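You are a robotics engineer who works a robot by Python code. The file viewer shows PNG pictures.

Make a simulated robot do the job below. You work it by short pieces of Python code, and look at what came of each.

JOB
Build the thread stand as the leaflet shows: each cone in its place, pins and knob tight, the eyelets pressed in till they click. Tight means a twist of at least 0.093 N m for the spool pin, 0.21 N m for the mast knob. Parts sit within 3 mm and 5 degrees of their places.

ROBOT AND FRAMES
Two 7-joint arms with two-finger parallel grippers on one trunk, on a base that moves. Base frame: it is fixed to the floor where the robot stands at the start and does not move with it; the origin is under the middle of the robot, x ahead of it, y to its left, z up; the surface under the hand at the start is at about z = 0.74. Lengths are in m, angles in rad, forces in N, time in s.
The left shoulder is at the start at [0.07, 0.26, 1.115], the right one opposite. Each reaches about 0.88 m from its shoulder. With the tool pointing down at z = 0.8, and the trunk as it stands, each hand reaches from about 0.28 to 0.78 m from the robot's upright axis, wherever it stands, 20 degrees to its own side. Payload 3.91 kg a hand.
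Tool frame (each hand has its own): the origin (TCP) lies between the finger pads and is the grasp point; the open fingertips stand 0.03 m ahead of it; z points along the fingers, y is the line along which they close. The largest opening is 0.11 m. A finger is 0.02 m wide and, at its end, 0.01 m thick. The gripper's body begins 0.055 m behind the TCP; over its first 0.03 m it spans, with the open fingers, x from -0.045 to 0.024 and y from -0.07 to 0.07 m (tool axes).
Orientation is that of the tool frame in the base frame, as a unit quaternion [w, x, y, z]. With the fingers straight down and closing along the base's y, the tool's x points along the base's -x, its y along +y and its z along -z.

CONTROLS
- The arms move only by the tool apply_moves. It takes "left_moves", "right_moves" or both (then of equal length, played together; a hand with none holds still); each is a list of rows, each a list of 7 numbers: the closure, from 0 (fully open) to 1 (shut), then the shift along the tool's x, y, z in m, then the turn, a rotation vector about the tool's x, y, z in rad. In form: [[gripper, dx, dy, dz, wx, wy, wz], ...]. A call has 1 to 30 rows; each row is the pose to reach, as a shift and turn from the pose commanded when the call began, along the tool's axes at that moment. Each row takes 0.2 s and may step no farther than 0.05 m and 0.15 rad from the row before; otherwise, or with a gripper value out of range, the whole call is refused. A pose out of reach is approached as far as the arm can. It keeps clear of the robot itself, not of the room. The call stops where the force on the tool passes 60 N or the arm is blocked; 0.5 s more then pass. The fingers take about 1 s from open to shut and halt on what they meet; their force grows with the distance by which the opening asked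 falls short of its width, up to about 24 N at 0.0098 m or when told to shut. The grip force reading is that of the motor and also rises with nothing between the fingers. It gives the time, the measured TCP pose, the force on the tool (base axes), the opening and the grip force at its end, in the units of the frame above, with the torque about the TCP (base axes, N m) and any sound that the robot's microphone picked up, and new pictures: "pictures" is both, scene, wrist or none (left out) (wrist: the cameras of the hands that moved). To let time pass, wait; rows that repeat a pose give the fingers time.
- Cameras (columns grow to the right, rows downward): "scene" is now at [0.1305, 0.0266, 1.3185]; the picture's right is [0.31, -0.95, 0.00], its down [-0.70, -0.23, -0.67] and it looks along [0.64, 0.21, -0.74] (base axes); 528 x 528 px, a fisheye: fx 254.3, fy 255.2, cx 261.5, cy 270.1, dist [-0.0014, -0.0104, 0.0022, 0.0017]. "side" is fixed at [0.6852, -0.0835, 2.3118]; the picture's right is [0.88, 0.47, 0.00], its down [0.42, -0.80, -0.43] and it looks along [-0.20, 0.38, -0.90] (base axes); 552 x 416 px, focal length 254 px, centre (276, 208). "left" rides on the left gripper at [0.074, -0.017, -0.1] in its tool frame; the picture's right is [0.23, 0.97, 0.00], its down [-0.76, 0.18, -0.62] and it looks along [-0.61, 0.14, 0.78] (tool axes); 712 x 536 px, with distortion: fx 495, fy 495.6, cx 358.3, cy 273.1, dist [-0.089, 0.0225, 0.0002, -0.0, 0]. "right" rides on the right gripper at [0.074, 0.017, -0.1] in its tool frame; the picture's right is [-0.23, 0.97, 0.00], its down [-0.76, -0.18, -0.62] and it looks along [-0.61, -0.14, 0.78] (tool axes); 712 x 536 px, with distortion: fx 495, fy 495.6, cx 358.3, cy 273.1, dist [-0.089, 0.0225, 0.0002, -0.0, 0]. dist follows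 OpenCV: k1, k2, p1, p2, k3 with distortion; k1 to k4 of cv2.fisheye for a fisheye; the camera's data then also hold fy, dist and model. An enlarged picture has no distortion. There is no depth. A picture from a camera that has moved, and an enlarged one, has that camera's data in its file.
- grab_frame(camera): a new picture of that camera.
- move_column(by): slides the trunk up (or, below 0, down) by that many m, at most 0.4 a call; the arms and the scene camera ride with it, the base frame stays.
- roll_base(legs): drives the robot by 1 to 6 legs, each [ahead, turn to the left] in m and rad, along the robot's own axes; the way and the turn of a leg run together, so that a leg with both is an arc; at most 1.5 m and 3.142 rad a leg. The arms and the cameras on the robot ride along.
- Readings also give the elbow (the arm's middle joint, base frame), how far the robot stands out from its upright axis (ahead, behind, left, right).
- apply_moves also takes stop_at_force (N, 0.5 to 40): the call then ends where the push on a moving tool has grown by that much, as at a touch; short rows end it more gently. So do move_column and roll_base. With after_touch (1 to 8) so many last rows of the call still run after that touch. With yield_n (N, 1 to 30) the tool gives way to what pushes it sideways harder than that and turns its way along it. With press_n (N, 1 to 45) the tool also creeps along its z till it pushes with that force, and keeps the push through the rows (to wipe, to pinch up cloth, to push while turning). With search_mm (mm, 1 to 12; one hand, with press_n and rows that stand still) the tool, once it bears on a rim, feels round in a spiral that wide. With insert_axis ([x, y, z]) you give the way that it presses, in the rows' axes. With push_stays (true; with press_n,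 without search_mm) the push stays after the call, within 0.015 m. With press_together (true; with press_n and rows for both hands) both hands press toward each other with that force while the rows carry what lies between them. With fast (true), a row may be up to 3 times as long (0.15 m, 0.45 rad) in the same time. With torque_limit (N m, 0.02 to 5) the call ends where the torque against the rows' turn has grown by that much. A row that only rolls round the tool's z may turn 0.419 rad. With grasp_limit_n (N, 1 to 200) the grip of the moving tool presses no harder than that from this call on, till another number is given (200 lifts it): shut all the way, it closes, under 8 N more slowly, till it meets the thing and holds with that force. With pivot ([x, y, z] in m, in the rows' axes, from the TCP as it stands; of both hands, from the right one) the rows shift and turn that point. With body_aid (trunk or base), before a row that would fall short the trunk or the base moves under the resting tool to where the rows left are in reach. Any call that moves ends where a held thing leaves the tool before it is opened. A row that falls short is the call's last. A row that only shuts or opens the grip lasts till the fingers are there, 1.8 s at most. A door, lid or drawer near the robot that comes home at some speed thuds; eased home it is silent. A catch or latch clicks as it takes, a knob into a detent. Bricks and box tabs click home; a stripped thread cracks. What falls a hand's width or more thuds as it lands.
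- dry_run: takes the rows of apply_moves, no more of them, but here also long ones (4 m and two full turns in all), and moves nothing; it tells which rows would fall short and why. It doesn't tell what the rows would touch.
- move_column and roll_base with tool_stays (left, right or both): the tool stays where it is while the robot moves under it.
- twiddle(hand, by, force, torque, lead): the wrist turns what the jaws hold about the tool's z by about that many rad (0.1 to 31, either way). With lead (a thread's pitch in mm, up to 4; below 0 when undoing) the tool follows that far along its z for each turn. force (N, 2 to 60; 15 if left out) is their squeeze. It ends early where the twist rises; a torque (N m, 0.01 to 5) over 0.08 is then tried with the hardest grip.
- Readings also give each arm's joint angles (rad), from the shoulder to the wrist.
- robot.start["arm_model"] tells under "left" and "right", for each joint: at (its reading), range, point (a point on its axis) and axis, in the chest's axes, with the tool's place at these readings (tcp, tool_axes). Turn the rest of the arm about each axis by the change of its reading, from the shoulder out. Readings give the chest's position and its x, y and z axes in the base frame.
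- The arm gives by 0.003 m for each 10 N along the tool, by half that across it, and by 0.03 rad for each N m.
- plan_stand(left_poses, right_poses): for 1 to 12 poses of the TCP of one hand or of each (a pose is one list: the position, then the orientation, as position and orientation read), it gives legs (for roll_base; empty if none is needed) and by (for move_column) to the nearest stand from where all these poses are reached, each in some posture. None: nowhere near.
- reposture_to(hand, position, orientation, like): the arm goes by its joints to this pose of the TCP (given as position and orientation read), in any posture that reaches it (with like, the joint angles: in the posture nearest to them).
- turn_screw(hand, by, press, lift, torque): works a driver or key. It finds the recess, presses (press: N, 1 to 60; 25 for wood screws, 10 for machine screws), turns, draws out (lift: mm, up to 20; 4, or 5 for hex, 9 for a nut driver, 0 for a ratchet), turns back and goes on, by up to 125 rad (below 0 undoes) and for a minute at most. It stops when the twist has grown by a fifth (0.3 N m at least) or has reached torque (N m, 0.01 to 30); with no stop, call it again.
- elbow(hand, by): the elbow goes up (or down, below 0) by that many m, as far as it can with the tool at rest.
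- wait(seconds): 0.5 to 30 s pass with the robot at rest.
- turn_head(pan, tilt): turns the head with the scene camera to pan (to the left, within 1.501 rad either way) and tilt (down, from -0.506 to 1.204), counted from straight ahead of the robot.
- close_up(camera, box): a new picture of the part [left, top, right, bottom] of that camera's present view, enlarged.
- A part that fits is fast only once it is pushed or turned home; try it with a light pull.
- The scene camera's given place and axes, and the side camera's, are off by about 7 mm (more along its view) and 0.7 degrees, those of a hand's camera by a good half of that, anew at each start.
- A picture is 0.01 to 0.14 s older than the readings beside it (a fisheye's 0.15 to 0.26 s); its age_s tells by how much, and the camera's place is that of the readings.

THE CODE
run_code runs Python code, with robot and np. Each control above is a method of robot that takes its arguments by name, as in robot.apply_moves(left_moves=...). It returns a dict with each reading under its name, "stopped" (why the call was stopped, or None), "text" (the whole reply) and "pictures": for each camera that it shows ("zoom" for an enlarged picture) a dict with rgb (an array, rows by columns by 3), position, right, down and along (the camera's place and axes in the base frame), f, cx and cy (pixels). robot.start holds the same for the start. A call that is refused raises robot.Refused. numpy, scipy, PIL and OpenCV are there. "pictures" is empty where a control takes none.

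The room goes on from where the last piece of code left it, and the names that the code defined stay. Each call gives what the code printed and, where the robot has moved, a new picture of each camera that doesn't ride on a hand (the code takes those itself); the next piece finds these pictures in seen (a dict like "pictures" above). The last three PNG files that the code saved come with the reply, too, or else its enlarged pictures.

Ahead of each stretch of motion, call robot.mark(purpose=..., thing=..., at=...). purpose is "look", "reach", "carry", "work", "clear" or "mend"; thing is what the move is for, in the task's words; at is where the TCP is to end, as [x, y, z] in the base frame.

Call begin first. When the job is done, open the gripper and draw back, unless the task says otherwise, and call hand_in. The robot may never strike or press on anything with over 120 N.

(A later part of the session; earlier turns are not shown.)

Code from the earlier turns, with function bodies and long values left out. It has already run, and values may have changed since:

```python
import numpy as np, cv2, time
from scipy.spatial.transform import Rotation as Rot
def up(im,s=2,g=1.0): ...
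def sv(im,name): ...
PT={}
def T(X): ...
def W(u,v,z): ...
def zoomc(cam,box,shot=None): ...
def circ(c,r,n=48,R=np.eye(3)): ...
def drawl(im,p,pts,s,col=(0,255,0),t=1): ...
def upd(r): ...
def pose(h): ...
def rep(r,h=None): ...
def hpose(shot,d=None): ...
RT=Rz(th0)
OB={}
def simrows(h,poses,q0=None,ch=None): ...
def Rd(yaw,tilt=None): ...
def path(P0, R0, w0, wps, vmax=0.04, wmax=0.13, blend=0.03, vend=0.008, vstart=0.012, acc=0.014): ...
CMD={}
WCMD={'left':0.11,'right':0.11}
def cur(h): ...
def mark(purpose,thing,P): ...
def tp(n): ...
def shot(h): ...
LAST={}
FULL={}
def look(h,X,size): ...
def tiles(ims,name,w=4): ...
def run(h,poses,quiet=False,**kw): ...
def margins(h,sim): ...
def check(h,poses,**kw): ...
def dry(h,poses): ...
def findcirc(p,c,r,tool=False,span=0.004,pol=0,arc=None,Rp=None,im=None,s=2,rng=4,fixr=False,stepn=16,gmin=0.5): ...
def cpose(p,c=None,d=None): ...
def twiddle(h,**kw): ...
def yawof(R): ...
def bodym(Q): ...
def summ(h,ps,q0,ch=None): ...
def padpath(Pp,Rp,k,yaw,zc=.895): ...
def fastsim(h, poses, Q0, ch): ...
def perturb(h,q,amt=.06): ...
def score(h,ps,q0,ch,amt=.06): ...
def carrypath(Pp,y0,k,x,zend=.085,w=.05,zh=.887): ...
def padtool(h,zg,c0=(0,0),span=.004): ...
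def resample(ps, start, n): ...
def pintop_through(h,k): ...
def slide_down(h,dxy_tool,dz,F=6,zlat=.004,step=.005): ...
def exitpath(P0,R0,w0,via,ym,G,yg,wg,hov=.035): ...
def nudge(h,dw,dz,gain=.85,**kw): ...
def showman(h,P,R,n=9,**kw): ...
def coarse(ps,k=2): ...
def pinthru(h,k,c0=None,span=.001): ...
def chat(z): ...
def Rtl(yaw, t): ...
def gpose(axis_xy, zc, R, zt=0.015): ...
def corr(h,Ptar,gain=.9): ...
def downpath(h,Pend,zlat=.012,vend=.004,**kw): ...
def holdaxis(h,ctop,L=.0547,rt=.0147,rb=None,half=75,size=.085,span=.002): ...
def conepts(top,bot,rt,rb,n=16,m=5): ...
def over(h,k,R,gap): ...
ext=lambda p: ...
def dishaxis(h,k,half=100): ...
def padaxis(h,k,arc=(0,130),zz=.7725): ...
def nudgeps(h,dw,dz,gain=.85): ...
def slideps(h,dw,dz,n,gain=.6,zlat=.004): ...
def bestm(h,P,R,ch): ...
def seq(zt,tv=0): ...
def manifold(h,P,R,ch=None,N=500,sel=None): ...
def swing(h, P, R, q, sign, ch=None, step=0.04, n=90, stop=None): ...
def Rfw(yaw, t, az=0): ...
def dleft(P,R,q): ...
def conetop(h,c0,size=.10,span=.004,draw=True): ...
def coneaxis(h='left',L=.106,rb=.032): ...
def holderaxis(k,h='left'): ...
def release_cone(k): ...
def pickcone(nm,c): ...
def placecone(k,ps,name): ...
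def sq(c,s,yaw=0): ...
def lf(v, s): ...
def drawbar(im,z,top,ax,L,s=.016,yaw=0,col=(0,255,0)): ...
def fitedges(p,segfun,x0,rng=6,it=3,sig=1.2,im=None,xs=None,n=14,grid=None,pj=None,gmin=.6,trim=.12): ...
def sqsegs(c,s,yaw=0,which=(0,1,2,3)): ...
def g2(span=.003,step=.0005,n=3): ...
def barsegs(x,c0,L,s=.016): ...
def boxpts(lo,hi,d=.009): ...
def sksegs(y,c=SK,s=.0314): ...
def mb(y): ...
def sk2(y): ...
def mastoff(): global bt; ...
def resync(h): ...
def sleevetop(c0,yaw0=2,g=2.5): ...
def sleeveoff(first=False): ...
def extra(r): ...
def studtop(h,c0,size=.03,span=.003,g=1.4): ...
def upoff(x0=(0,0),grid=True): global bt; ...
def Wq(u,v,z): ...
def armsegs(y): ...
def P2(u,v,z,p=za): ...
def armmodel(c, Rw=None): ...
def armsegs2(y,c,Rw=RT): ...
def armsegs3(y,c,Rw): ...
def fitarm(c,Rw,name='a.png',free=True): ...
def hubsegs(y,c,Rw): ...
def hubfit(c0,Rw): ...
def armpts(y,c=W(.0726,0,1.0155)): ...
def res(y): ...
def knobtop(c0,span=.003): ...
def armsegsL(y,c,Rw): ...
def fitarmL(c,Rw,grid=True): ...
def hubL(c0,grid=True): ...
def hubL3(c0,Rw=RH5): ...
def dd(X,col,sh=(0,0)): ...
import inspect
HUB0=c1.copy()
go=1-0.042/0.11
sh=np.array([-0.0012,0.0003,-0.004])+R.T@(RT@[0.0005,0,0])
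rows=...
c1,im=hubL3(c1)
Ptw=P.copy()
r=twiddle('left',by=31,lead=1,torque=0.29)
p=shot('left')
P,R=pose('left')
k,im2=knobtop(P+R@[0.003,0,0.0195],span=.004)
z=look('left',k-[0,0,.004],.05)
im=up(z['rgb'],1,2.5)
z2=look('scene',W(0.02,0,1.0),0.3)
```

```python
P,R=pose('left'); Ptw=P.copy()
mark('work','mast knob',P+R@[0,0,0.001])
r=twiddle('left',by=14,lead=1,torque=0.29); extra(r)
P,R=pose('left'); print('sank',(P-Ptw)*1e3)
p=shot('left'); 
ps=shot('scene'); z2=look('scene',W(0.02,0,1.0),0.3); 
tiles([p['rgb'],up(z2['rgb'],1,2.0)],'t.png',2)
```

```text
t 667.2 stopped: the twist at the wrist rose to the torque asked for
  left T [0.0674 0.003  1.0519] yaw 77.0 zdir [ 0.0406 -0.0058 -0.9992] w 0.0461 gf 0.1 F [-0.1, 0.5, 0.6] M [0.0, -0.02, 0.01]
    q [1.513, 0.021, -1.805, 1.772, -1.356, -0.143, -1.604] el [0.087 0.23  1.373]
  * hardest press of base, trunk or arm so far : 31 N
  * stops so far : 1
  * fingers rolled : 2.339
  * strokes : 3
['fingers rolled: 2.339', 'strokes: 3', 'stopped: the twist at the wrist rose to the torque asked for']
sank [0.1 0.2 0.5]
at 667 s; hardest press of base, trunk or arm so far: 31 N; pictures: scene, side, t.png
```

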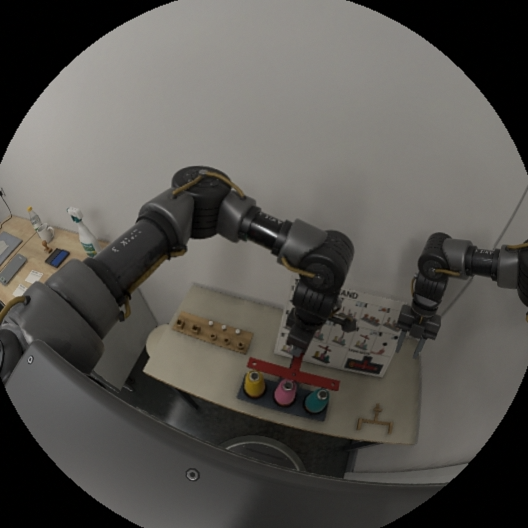

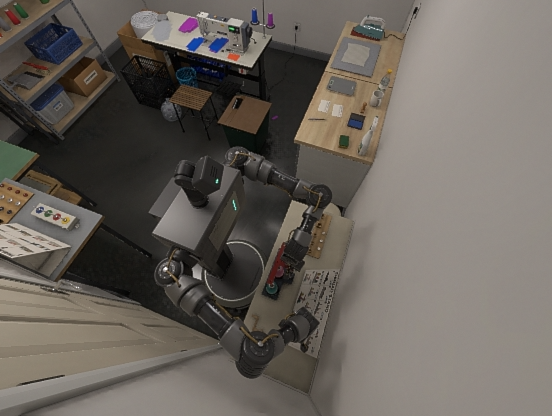

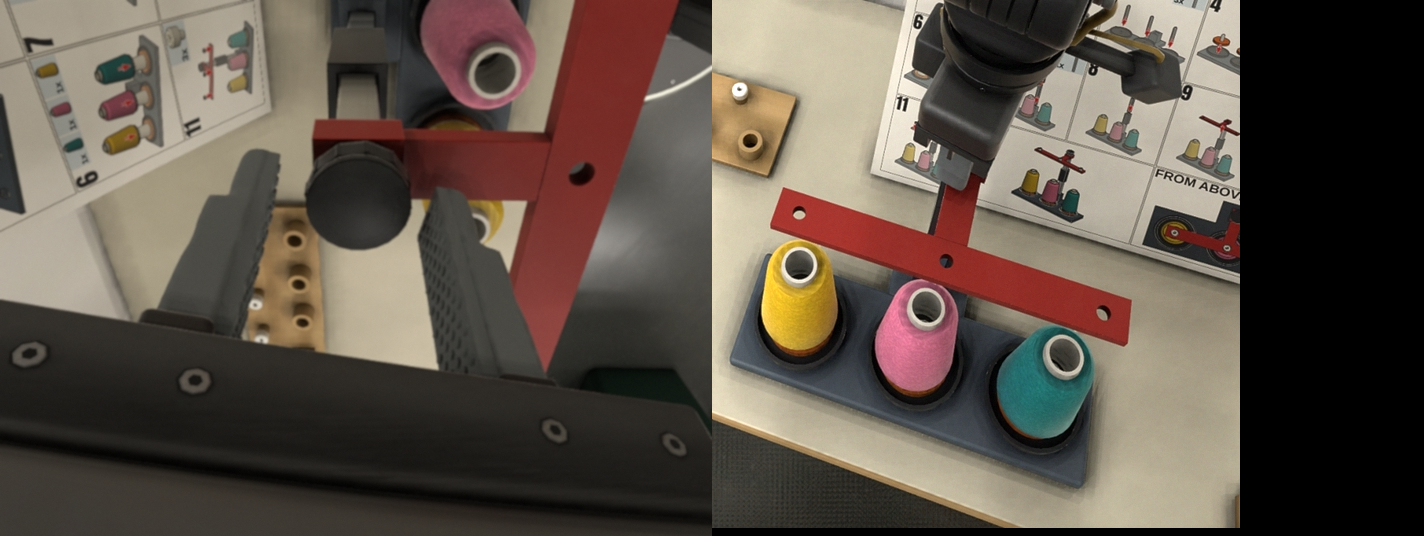

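```python
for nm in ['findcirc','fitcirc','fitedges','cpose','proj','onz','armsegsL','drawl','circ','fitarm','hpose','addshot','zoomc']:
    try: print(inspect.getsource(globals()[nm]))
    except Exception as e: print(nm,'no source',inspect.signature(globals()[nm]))
print({k:T(v).round(4) if np.shape(v)==(3,) else v for k,v in PT.items() if k.startswith('eye')})
print({k:v for k,v in OB.items() if k.startswith(('eye','rack','bar','hub','stem'))})
```

```text
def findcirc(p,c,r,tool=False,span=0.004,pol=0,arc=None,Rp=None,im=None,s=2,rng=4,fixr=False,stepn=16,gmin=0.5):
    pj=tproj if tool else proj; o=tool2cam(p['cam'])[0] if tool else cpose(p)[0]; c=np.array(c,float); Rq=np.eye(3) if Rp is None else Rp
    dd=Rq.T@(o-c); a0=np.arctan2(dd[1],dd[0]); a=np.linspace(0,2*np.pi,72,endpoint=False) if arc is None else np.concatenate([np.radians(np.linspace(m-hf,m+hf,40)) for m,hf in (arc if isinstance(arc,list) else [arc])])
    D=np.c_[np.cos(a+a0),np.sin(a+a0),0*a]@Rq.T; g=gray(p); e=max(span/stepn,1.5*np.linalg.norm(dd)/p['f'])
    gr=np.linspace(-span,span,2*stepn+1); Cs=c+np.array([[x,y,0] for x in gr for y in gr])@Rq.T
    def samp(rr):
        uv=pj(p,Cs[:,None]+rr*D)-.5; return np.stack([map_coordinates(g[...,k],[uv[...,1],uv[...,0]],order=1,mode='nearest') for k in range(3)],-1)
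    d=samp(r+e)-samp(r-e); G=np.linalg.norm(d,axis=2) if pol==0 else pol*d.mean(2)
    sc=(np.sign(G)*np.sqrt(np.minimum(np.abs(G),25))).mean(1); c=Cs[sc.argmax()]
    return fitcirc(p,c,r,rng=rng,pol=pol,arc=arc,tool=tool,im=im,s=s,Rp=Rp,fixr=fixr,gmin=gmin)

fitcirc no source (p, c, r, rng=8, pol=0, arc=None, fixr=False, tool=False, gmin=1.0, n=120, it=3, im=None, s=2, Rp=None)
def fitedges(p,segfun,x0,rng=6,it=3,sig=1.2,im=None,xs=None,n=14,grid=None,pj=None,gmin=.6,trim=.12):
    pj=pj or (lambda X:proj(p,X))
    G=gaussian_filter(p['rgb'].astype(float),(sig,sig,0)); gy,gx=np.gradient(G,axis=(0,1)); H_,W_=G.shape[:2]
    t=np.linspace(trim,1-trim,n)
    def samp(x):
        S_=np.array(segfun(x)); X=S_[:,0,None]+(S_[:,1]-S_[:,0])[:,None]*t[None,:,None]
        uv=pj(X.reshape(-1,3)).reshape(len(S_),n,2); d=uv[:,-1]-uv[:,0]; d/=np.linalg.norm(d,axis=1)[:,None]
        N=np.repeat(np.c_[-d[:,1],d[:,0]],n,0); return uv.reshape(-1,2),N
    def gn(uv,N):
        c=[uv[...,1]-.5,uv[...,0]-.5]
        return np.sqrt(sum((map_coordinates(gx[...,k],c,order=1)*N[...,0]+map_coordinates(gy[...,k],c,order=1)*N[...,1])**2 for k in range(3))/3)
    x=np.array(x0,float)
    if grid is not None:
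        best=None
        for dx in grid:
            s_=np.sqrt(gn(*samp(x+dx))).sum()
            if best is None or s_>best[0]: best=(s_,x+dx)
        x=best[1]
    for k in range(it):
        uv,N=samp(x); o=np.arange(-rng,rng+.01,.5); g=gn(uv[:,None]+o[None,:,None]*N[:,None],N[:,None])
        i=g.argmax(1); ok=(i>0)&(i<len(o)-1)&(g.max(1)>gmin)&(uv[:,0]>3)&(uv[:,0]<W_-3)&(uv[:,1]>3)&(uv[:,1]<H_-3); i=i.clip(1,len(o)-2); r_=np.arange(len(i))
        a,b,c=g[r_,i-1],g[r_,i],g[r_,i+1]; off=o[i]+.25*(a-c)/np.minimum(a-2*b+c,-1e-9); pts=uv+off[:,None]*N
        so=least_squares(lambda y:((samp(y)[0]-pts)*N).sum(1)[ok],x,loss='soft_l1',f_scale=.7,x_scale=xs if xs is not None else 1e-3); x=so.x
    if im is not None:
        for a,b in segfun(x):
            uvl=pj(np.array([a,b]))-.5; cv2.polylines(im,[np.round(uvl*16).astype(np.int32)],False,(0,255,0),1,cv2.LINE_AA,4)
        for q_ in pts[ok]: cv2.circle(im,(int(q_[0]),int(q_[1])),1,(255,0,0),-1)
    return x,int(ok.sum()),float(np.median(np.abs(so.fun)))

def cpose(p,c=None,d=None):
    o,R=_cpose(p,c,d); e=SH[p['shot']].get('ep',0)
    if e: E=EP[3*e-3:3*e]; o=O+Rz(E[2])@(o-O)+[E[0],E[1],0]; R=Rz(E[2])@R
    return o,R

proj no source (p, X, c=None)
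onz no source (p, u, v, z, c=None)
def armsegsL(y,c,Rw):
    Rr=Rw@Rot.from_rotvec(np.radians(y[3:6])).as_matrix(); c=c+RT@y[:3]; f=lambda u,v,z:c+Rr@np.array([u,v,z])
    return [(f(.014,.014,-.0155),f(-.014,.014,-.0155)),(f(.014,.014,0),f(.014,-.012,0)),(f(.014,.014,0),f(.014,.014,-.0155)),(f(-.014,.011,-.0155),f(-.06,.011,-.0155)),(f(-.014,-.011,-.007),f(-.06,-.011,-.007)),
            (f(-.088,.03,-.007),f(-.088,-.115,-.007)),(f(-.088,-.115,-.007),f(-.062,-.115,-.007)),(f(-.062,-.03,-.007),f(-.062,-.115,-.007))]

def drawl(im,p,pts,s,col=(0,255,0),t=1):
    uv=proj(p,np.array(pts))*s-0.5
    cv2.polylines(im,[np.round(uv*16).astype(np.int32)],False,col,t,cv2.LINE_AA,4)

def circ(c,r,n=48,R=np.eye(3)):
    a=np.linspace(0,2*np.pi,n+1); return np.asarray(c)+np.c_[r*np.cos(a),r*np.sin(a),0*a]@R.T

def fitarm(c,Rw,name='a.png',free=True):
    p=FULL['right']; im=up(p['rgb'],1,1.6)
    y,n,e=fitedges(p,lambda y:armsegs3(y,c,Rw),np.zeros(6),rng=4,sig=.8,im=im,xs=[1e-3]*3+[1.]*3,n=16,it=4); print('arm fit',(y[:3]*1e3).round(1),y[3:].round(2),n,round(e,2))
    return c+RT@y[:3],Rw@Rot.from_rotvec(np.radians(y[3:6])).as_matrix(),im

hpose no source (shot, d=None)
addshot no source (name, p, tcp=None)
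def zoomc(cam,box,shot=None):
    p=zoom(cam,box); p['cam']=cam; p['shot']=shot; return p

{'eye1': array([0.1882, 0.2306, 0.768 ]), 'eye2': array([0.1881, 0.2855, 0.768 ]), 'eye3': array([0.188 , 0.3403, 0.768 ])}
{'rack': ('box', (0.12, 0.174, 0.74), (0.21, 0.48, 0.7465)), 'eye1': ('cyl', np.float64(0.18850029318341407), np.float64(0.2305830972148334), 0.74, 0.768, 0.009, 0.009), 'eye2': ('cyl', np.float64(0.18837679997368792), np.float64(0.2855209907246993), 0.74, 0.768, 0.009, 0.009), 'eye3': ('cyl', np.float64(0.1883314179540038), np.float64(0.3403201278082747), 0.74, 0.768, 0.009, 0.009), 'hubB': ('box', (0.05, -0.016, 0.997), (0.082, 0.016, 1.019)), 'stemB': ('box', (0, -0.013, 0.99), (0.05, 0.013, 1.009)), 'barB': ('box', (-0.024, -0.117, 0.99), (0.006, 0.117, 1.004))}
at 667 s; hardest press of base, trunk or arm so far: 31 N; pictures: none, as the robot has not moved
```

```python
shot('left'); shot('scene')
zs=look('scene',W(0.02,0,1.0),0.27); pl=FULL['left']
def armf(y,c0=W(0.068,0.001,1.016)):
    Rr=RT@Rot.from_rotvec(np.radians(y[3:6])).as_matrix(); c=c0+RT@y[:3]; return lambda u,v,z:c+Rr@np.array([u,v,z])
def barsegs(y,side=False):
    f=armf(y); 
    L=[(f(-.062,.115,-.007),f(-.062,.03,-.007)),(f(-.062,-.03,-.007),f(-.062,-.115,-.007)),(f(-.062,.115,-.007),f(-.088,.115,-.007)),(f(-.062,-.115,-.007),f(-.088,-.115,-.007)),
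       (f(-.088,.115,-.015),f(-.088,0,-.015)),(f(-.088,0,-.015),f(-.088,-.115,-.015)),(f(-.03,.011,-.007),f(-.06,.011,-.007)),(f(-.03,-.011,-.007),f(-.06,-.011,-.007))]
    return L
im=up(zs['rgb'],2,1.8); y0=np.array([0,0,0,0,-2.5,0.])
f=armf(y0)
for a,b in barsegs(y0): drawl(im,zs,[a,b],2)
for v in(.1,0,-.1): drawl(im,zs,circ(f(-.075,v,-.007),.00425),2)
sv(im,'a.png')
im=up(pl['rgb'],2,1.6)
for a,b in barsegs(y0): drawl(im,pl,np.linspace(a,b,10),2)
for v in(0,): drawl(im,pl,circ(f(-.075,v,-.007),.00425),2)
for L in armmodel(W(0.068,0.001,1.016),RT@Rot.from_rotvec(np.radians(y0[3:6])).as_matrix())[:1]: drawl(im,pl,L,2)
sv(im,'b.png')
```

```text
at 667 s; hardest press of base, trunk or arm so far: 31 N; pictures: a.png, b.png
```

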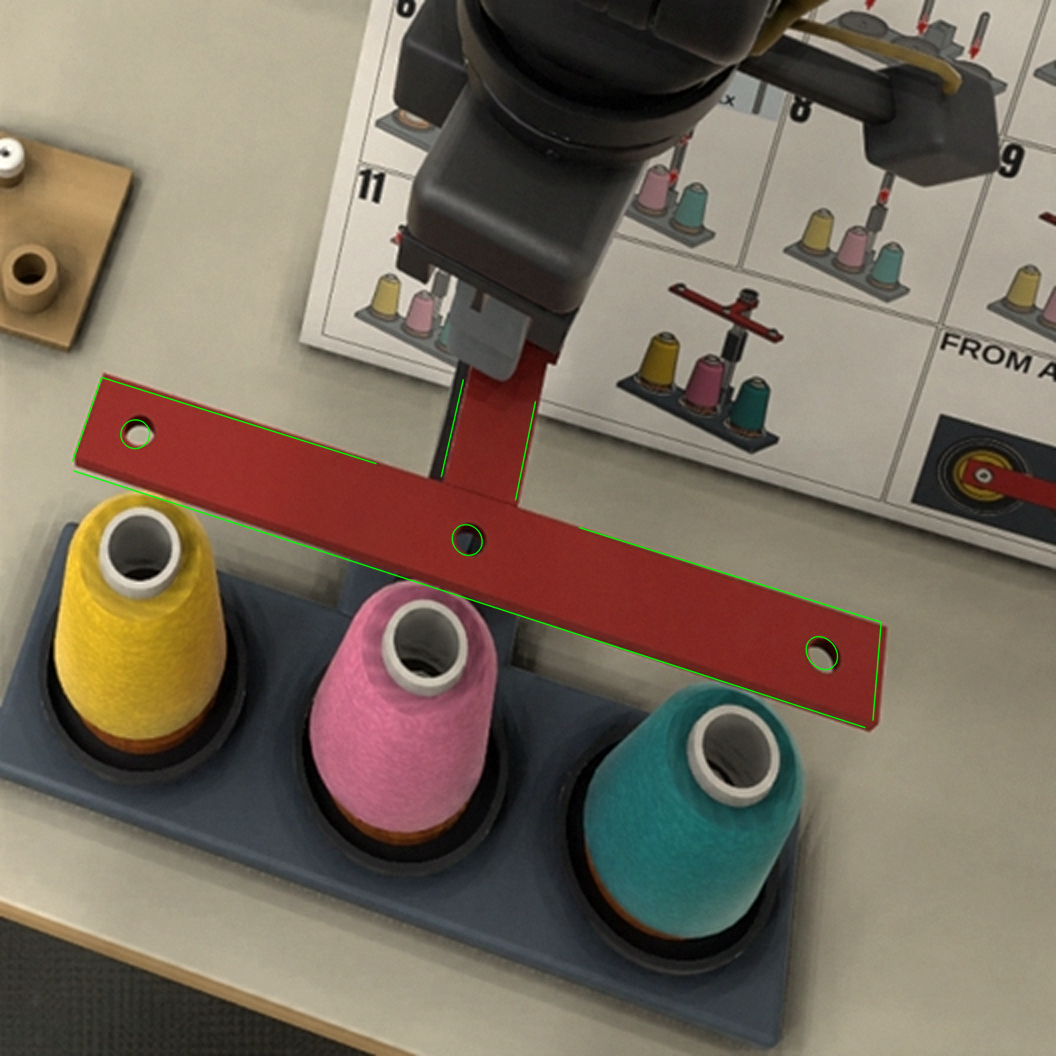

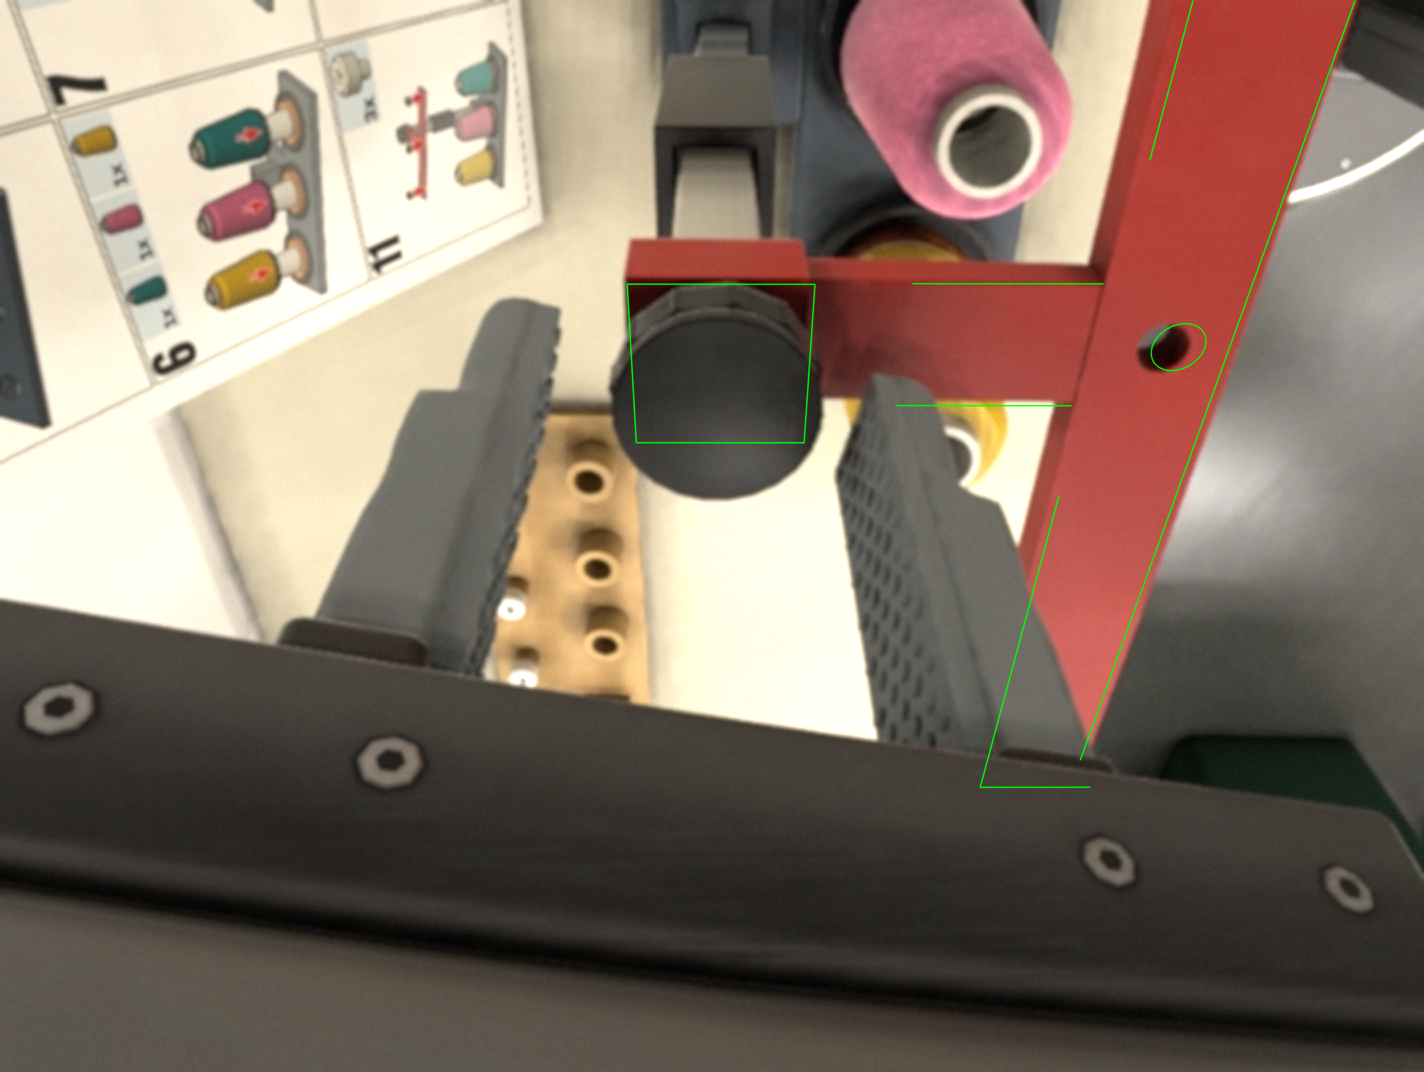

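```python
z1=zoomc('left',[130,0,290,120],LAST['left'])
z2=look('scene',PT['eye2'],0.16)
z3=look('left',PT['eye1'],0.06)
z4=zoomc('left',[120,0,239,89],LAST['left'])
tiles([z1['rgb'],z4['rgb']],'a.png',2); tiles([up(z2['rgb'],1,1.6),z3['rgb']],'b.png',2)
```

```text
at 667 s; hardest press of base, trunk or arm so far: 31 N; pictures: a.png, b.png
```

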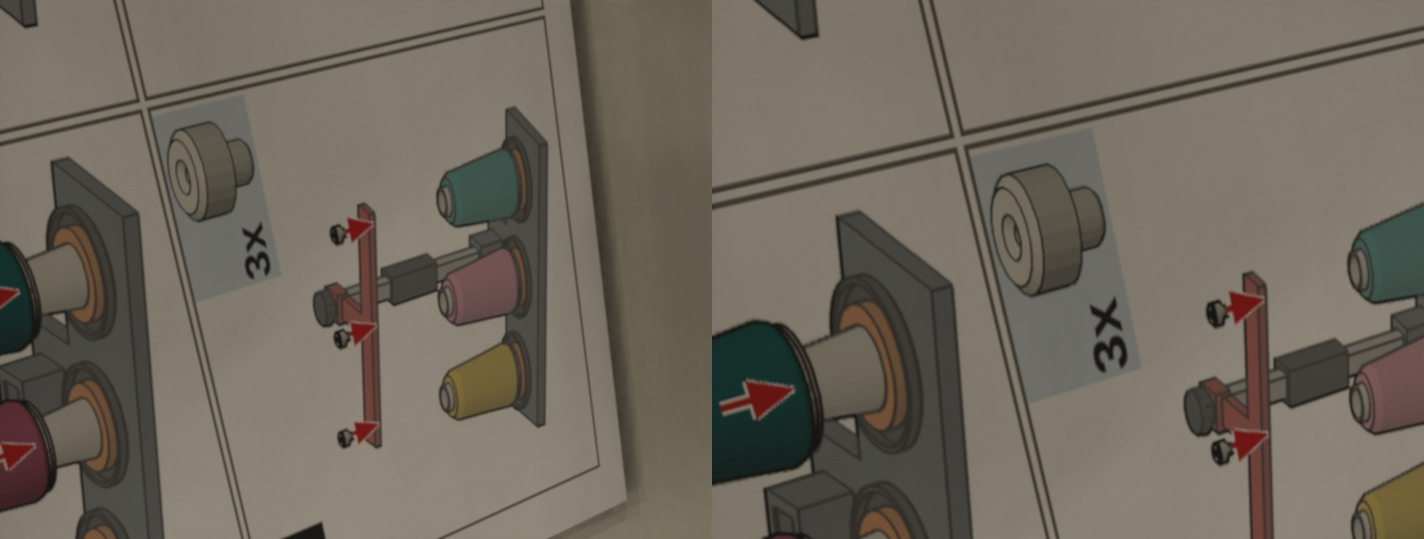

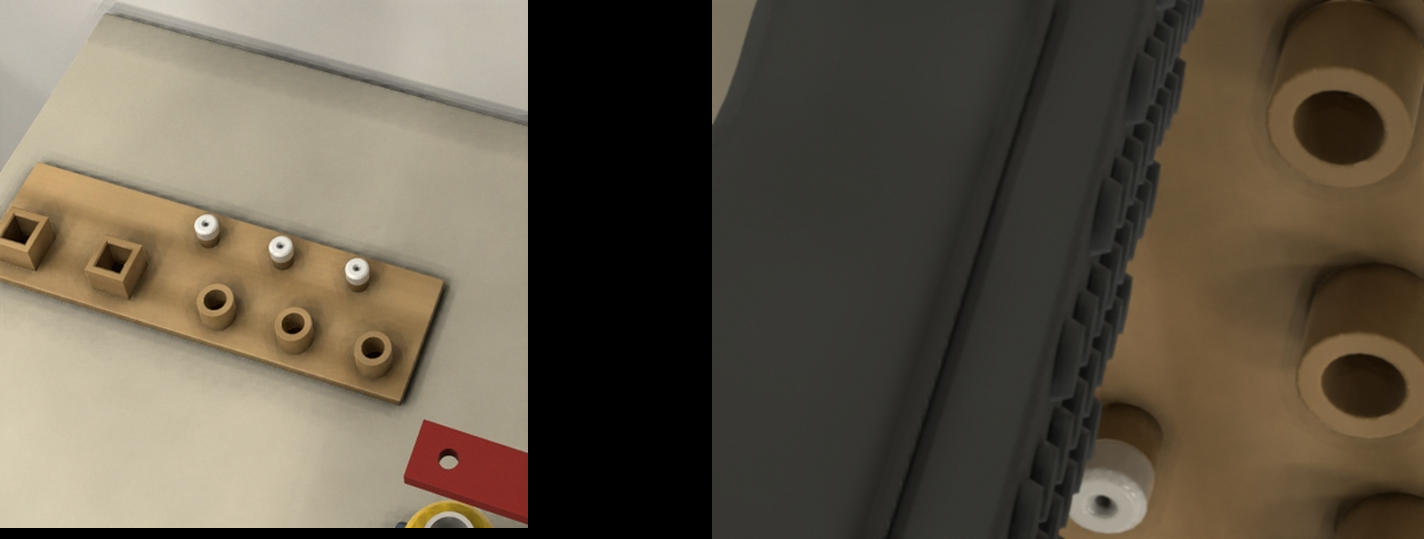

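```python
OB['knob']=('cyl',0.068,0.002,1.016,1.033,0.017,0.017)
OB['barB']=('box',(-0.024,-0.117,0.99),(0.008,0.119,1.008))
P,R=pose('left'); CMD['left']=(P,R); WCMD['left']=0.046
e1=PT['eye1']; print(e1,T(e1))
Phov=e1+[0,0,0.052]
ps=path(P,R,0.046,[(P+[0,0,.028],None,None,.012),(W(0.15,0.16,1.03),Rd(86),0.04,.08),(e1+[0,0,.12],Rd(90),0.034,.04),(Phov,Rd(90),0.034)],vend=.008)
print(len(ps),dry('left',ps)); q=check('left',ps); print(q)
# reach of the three holes at this yaw
for v in (.1,0,-.1):
    ps2=ps+path(ps[-1][0],ps[-1][1],0.034,[(W(.14,.2,1.0),None,None,.05),(W(-.007,v,1.07),None,None,.03),(W(-.007,v,1.035),None,None)])
    qs=simrows('left',ps2,None,None); print(v,np.round(qs[-1],2),margins('left',qs))
```

```text
[0.7208 0.4657 0.768 ] [0.1882 0.2306 0.768 ]
13 (0, 'every row is in reach')
 check left 13 rows; ik err max 0.0001 q end [ 1.15  0.29 -2.01  0.95 -0.88 -0.03 -2.39] | finger-knob 9mm@0
   margins [1.41 0.43 0.55 0.71 0.09 1.88 0.61] elbow v 0.23 0.38 z 1.24 1.39
[ 1.1455  0.295  -2.0125  0.9457 -0.8826 -0.0285 -2.3907]
Traceback (most recent call last):
  File "code210", line 11, in <module>
    qs=simrows('left',ps2,None,None); print(v,np.round(qs[-1],2),margins('left',qs))
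                                              ~~~~~~~~^^^^^^^^^^
ValueError: setting an array element with a sequence. The requested array has an inhomogeneous shape after 1 dimensions. The detected shape was (2,) + inhomogeneous part.
at 667 s; hardest press of base, trunk or arm so far: 31 N; pictures: scene, side
```

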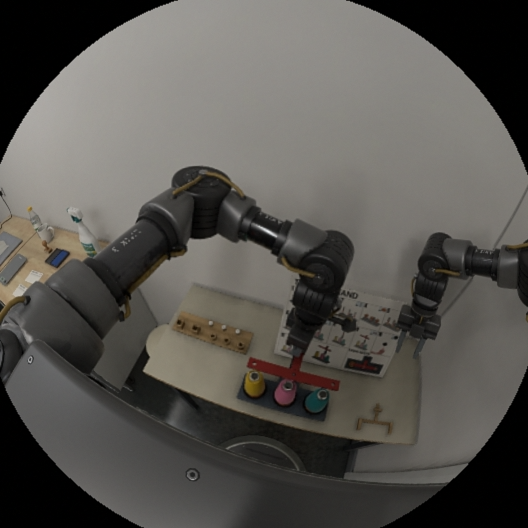

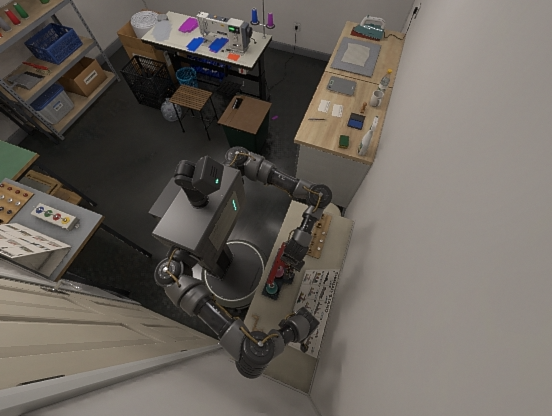

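```python
for en,v in (('eye1',.1),('eye2',-.1),('eye3',0)):
    e=PT[en]
    ps2=ps+path(ps[-1][0],ps[-1][1],0.034,[(e+[0,0,.05],None,None,.01),(e+[0,0,.02],None,None)])
    print(en,dry('left',ps2)); check('left',ps2,skip=('eye1','eye2','eye3'))
    ps3=ps2+path(ps2[-1][0],ps2[-1][1],0.034,[(e+[0,0,.1],None,None,.05),(W(.08,.2,1.08),None,None,.05),(W(-.007,v,1.08),None,None,.02),(W(-.007,v,1.04),None,None)])
    check('left',ps3,skip=('eye1','eye2','eye3','knob'))
    print(len(ps3),dry('left',ps3[1::2][-30:]))
```

```text
eye1 (0, 'every row is in reach')
 check left 16 rows; ik err max 0.0001 q end [ 1.08  0.23 -2.04  0.77 -0.83  0.03 -2.45] | finger-knob 9mm@0, finger-rack 12mm@15
   margins [1.41 0.43 0.52 0.71 0.09 1.88 0.56] elbow v 0.23 0.38 z 1.21 1.39
 check left 30 rows; ik err max 0.0001 q end [ 1.46  0.24 -1.84  2.19 -1.39 -0.25 -1.18] | finger-barB 2mm@29, finger-rack 12mm@15
   margins [1.4  0.43 0.52 0.26 0.06 1.75 0.56] elbow v 0.23 0.42 z 1.21 1.39
30 (0, 'every row is in reach')
eye2 (0, 'every row is in reach')
 check left 18 rows; ik err max 0.0001 q end [ 1.08  0.32 -2.06  0.79 -0.79  0.07 -2.51] | finger-knob 9mm@0, finger-rack 11mm@17
   margins [1.41 0.43 0.51 0.71 0.09 1.88 0.49] elbow v 0.23 0.38 z 1.22 1.39
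 check left 37 rows; ik err max 0.0001 q end [ 1.48 -0.28 -1.82  1.64 -1.35 -0.1  -1.2 ] | finger-barB 2mm@36, finger-rack 11mm@17
   margins [1.39 0.12 0.51 0.44 0.06 1.83 0.49] elbow v 0.12 0.43 z 1.22 1.4
37 (0, 'every row is in reach')
eye3 (0, 'every row is in reach')
 check left 19 rows; ik err max 0.0001 q end [ 1.08  0.39 -2.08  0.76 -0.76  0.13 -2.58] | finger-knob 9mm@0, finger-rack 11mm@18
   margins [1.41 0.43 0.49 0.71 0.09 1.88 0.42] elbow v 0.23 0.39 z 1.22 1.39
 check left 37 rows; ik err max 0.0001 q end [ 1.48 -0.03 -1.84  1.97 -1.36 -0.18 -1.13] | finger-stemB 1mm@36, finger-barB 2mm@36, finger-rack 11mm@18
   margins [1.38 0.37 0.49 0.4  0.08 1.83 0.42] elbow v 0.21 0.45 z 1.22 1.4
37 (0, 'every row is in reach')
at 667 s; hardest press of base, trunk or arm so far: 31 N; pictures: scene, side
```

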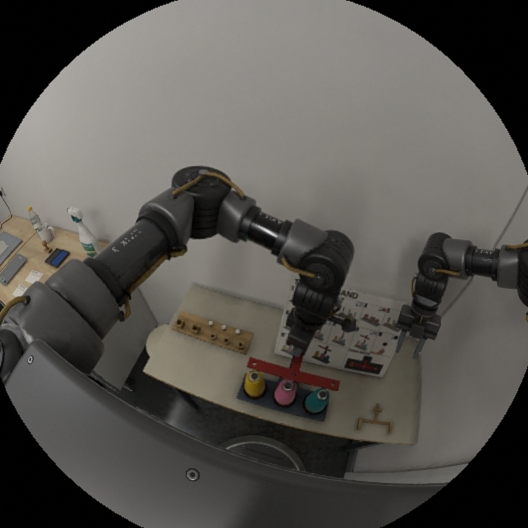

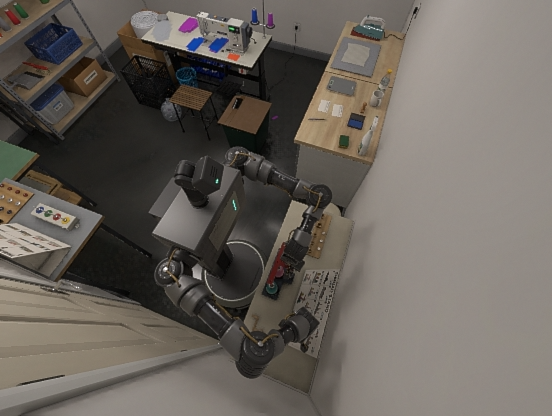

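```python
mark('reach','eyelet',e1+[0,0,0.023])
r=run('left',ps); extra(r)
p=shot('left'); z=look('left',e1-[0,0,.008],.045)
tiles([p['rgb'],up(z['rgb'],1,1.0)],'t.png',2)
```

```text
t 670.4 stopped: None
  left T [0.1868 0.2301 0.8201] yaw 89.6 zdir [ 0.0028 -0.0002 -1.    ] w 0.0336 gf 0.1 F [-0.3, 0.2, -0.4] M [-0.02, -0.01, -0.01]
    q [1.178, 0.272, -2.143, 0.965, -0.803, 0.028, -2.311] el [0.048 0.327 1.246]
  * left joints allow a turn about the tool's z of : [0.873, -6.283]
  * hardest press of base, trunk or arm so far : 31 N
  * stops so far : 1
    off cmd mm [-1.4 -0.4  0.1] mrad [-0.2 -2.8 -7.1]
[]
at 670 s; hardest press of base, trunk or arm so far: 31 N; pictures: scene, side, t.png
```

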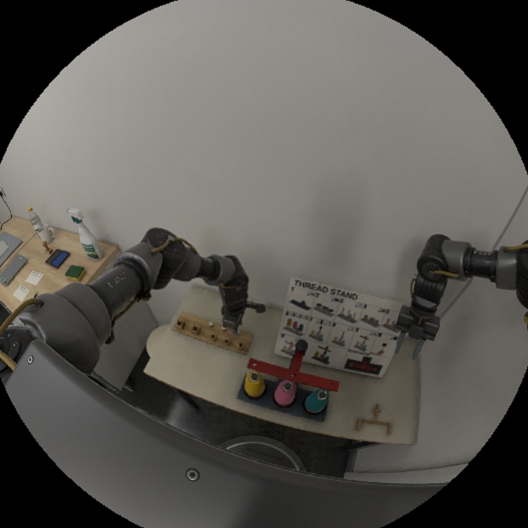

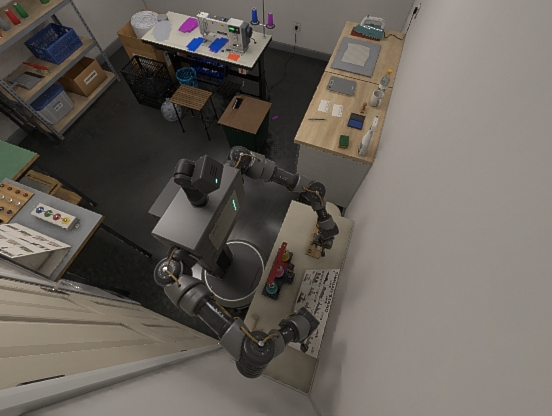

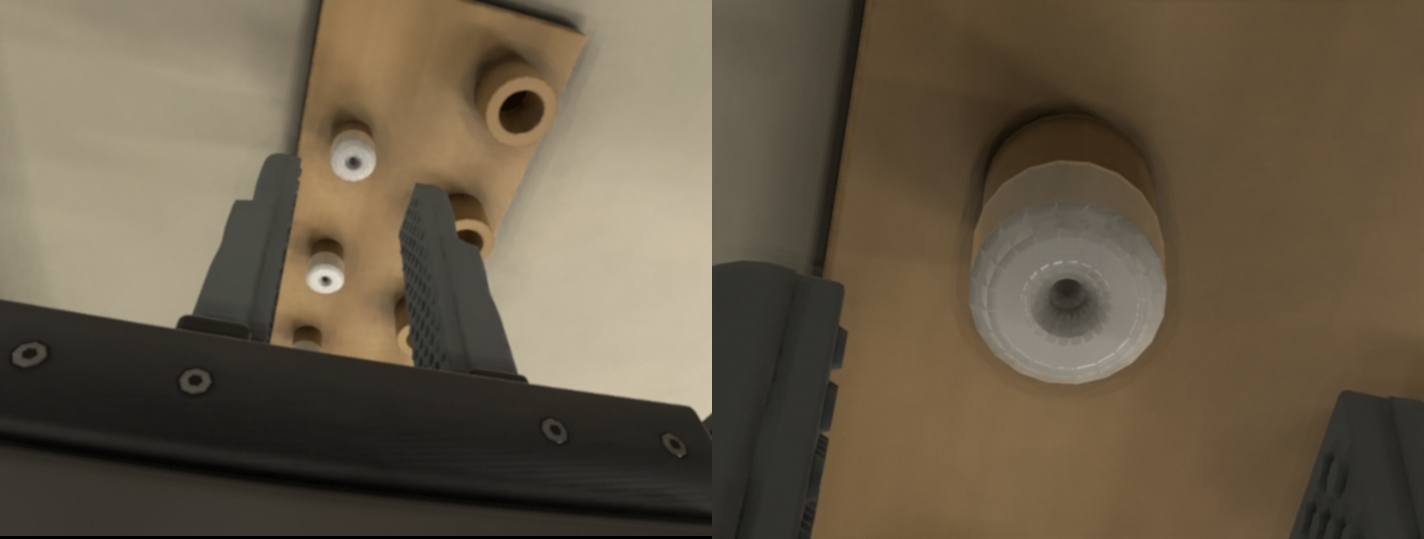

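```python
im=up(z['rgb'],2,1.5)
def eyefit(z,c0,im=None,s=2,x0=None):
    # post foot on the rack (z .746), head underside, head top edge; all on one vertical axis
    o=cpose(z)[0]
    def arcs(c,r,m,hf,n=10):
        dd=o-c; a0=np.arctan2(dd[1],dd[0]); a=a0+np.radians(np.linspace(m-hf,m+hf,n+1)); X=c+r*np.c_[np.cos(a),np.sin(a),0*a]; return list(zip(X[:-1],X[1:]))
    return arcs
cf,rf,n,_=findcirc(z,np.r_[e1[:2],0.746],.008,span=.003,arc=(0,60),im=im,s=2,rng=6); print('foot',T(cf),rf,n)
cu,ru,n,_=findcirc(z,np.r_[e1[:2],0.759],.0085,span=.002,arc=(0,70),im=im,s=2,rng=6); print('under',T(cu),ru,n)
ct,rt,n,_=findcirc(z,np.r_[e1[:2],0.7665],.0085,span=.002,arc=(180,90),im=im,s=2,rng=6); print('top',T(ct),rt,n)
cb,rb,n,_=findcirc(z,np.r_[e1[:2],0.768],.0033,span=.002,im=im,s=2,rng=6); print('bore',T(cb),rb,n)
print('cam',T(cpose(z)[0]))
sv(im,'a.png')
```

```text
foot [0.1891 0.2295 0.746 ] 0.007319422486402819 32
under [0.1885 0.2293 0.759 ] 0.00788457041153111 60
top [0.1884 0.2295 0.7665] 0.007891866957497329 60
bore [0.1884 0.2292 0.768 ] 0.0032260343374712164 86
cam [0.2031 0.1533 0.9239]
at 670 s; hardest press of base, trunk or arm so far: 31 N; pictures: a.png
```

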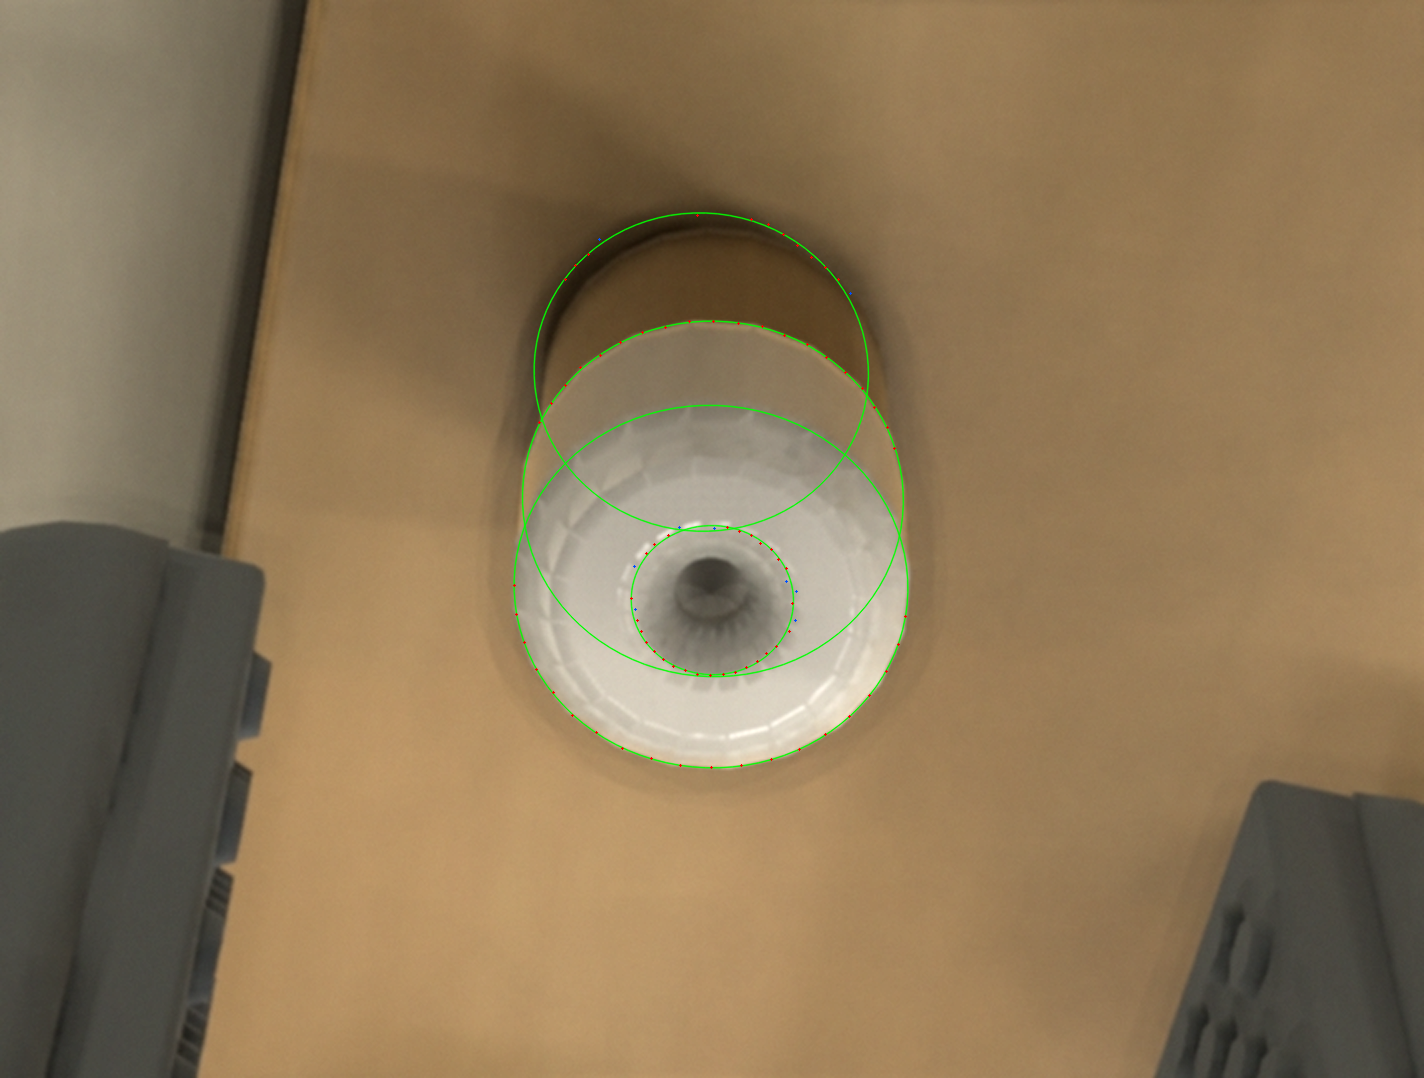

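```python
def eyemeas(c0,span=.003,s=1,Rp=None):
    # c0: guess of the head's top edge centre (cylinder top); returns centre at the depth given by r=7.95 mm too
    z=look('left',c0-[0,0,.004],.03); im=up(z['rgb'],1,1.5); o=cpose(z)[0]
    ct,rt,n,_=findcirc(z,c0,.0079,span=span,arc=(180,95),im=im,s=1,rng=7,Rp=Rp)
    c2=o+(ct-o)*.00795/rt; Ph,Rh=hpose(LAST['left'])
    print('eye',T(ct),'r %.2f'%(rt*1e3),n,'tool',(Rh.T@(ct-Ph)*1e3).round(1),'| by size',T(c2),'tool',(Rh.T@(c2-Ph)*1e3).round(1)); return ct,c2,im
Pg=W(0.1885,0.2298,0.7895)
Pc=corr('left',Pg,0.6); print(T(Pc))
P,R,w=cur('left')
ps=path(P,R,w,[(np.r_[Pc[:2],0.806],None,0.03,.006),(np.r_[Pc[:2],0.7895],None,0.028)],vend=.005)
print(len(ps),dry('left',ps))
mark('reach','eyelet',Pg)
r=run('left',ps); extra(r)
shot('left'); ct,c2,im=eyemeas(W(0.1885,0.2298,0.7655))
z=look('left',ct,.05)
tiles([im,up(z['rgb'],1,1.5)],'t.png',2)
```

```text
[0.1885 0.2306 0.7892]
3 (0, 'every row is in reach')
t 671.3 stopped: None
  left T [0.1898 0.2296 0.7911] yaw 89.6 zdir [ 0.  0. -1.] w 0.0285 gf 0.0 F [0.1, 0.2, 1.0] M [-0.03, -0.01, 0.04]
    q [1.107, 0.206, -2.171, 0.791, -0.759, 0.096, -2.36] el [0.035 0.302 1.22 ]
  * left joints allow a turn about the tool's z of : [0.873, -6.283]
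  * hardest press of base, trunk or arm so far : 31 N
  * stops so far : 1
    off cmd mm [ 1.2 -1.1  1.6] mrad [ 0.   0.  -7.1]
[]
eye [0.1892 0.2301 0.7655] r 7.87 58 tool [-0.8  1.5 25.1] | by size [0.189  0.2309 0.7641] tool [-1.7  1.7 26.4]
at 671 s; hardest press of base, trunk or arm so far: 31 N; pictures: scene, side, t.png
```

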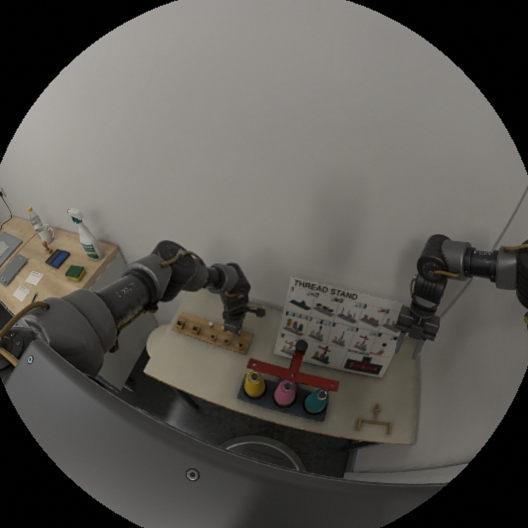

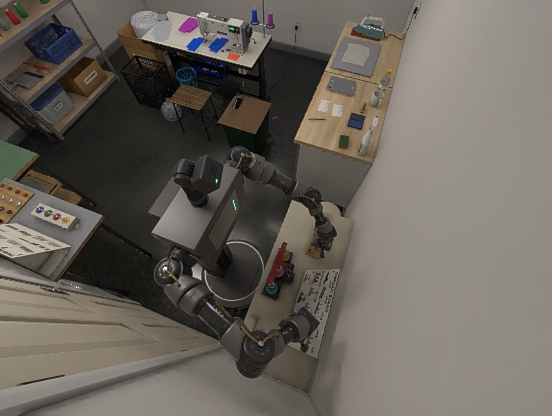

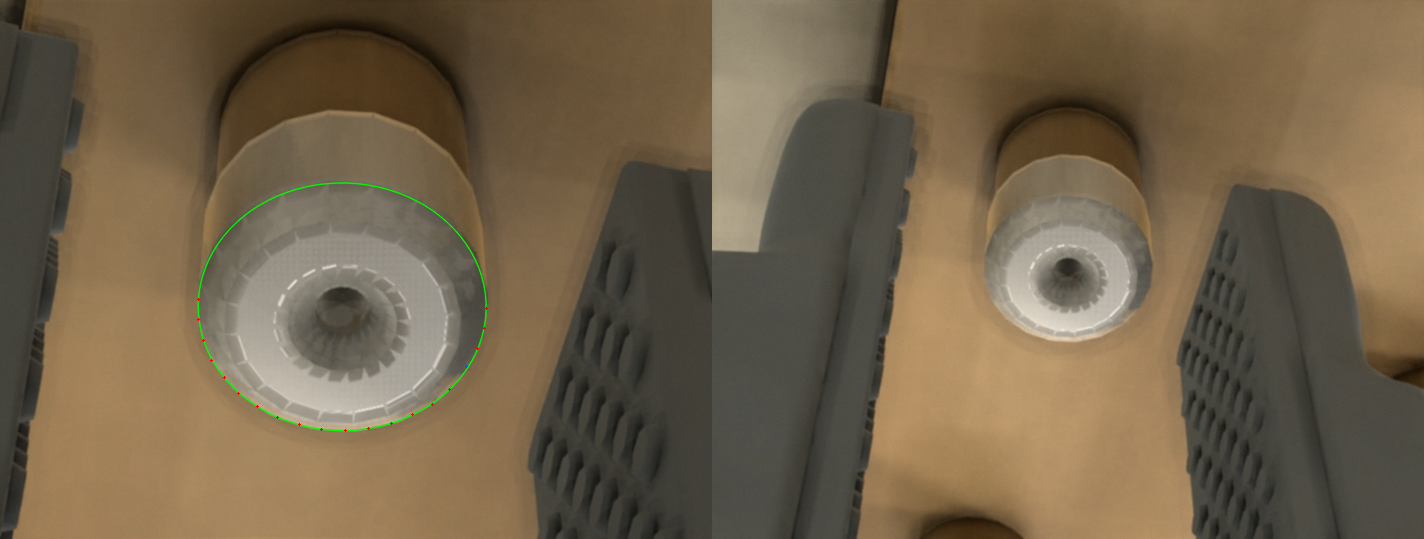

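```python
P,R,w=cur('left'); d=RT@[-0.0014,0.0006,-0.0018]
mark('reach','eyelet',pose('left')[0]+d)
r=run('left',[(P+d,R,0.024),(P+d,R,0.024)],quiet=True)
shot('left'); ct,c2,im=eyemeas(W(0.1888,0.2302,0.765)); rep(r,'left')
```

```text
eye [0.1883 0.2319 0.765 ] r 8.00 60 tool [-1.4 -0.7 23.1] | by size [0.1884 0.2313 0.7659] tool [-0.9 -0.8 22.2]
t 672.1 stopped: None
  left T [0.1872 0.2304 0.7884] yaw 89.6 zdir [ 0.0002  0.0028 -1.    ] w 0.0236 gf 0.1 F [0.8, -0.5, -0.2] M [-0.02, 0.0, -0.02]
    q [1.101, 0.209, -2.173, 0.796, -0.754, 0.089, -2.36] el [0.036 0.304 1.219]
  * left joints allow a turn about the tool's z of : [0.873, -6.283]
  * hardest press of base, trunk or arm so far : 31 N
  * stops so far : 1
at 672 s; hardest press of base, trunk or arm so far: 31 N; pictures: scene, side, 989_zoom.png
```

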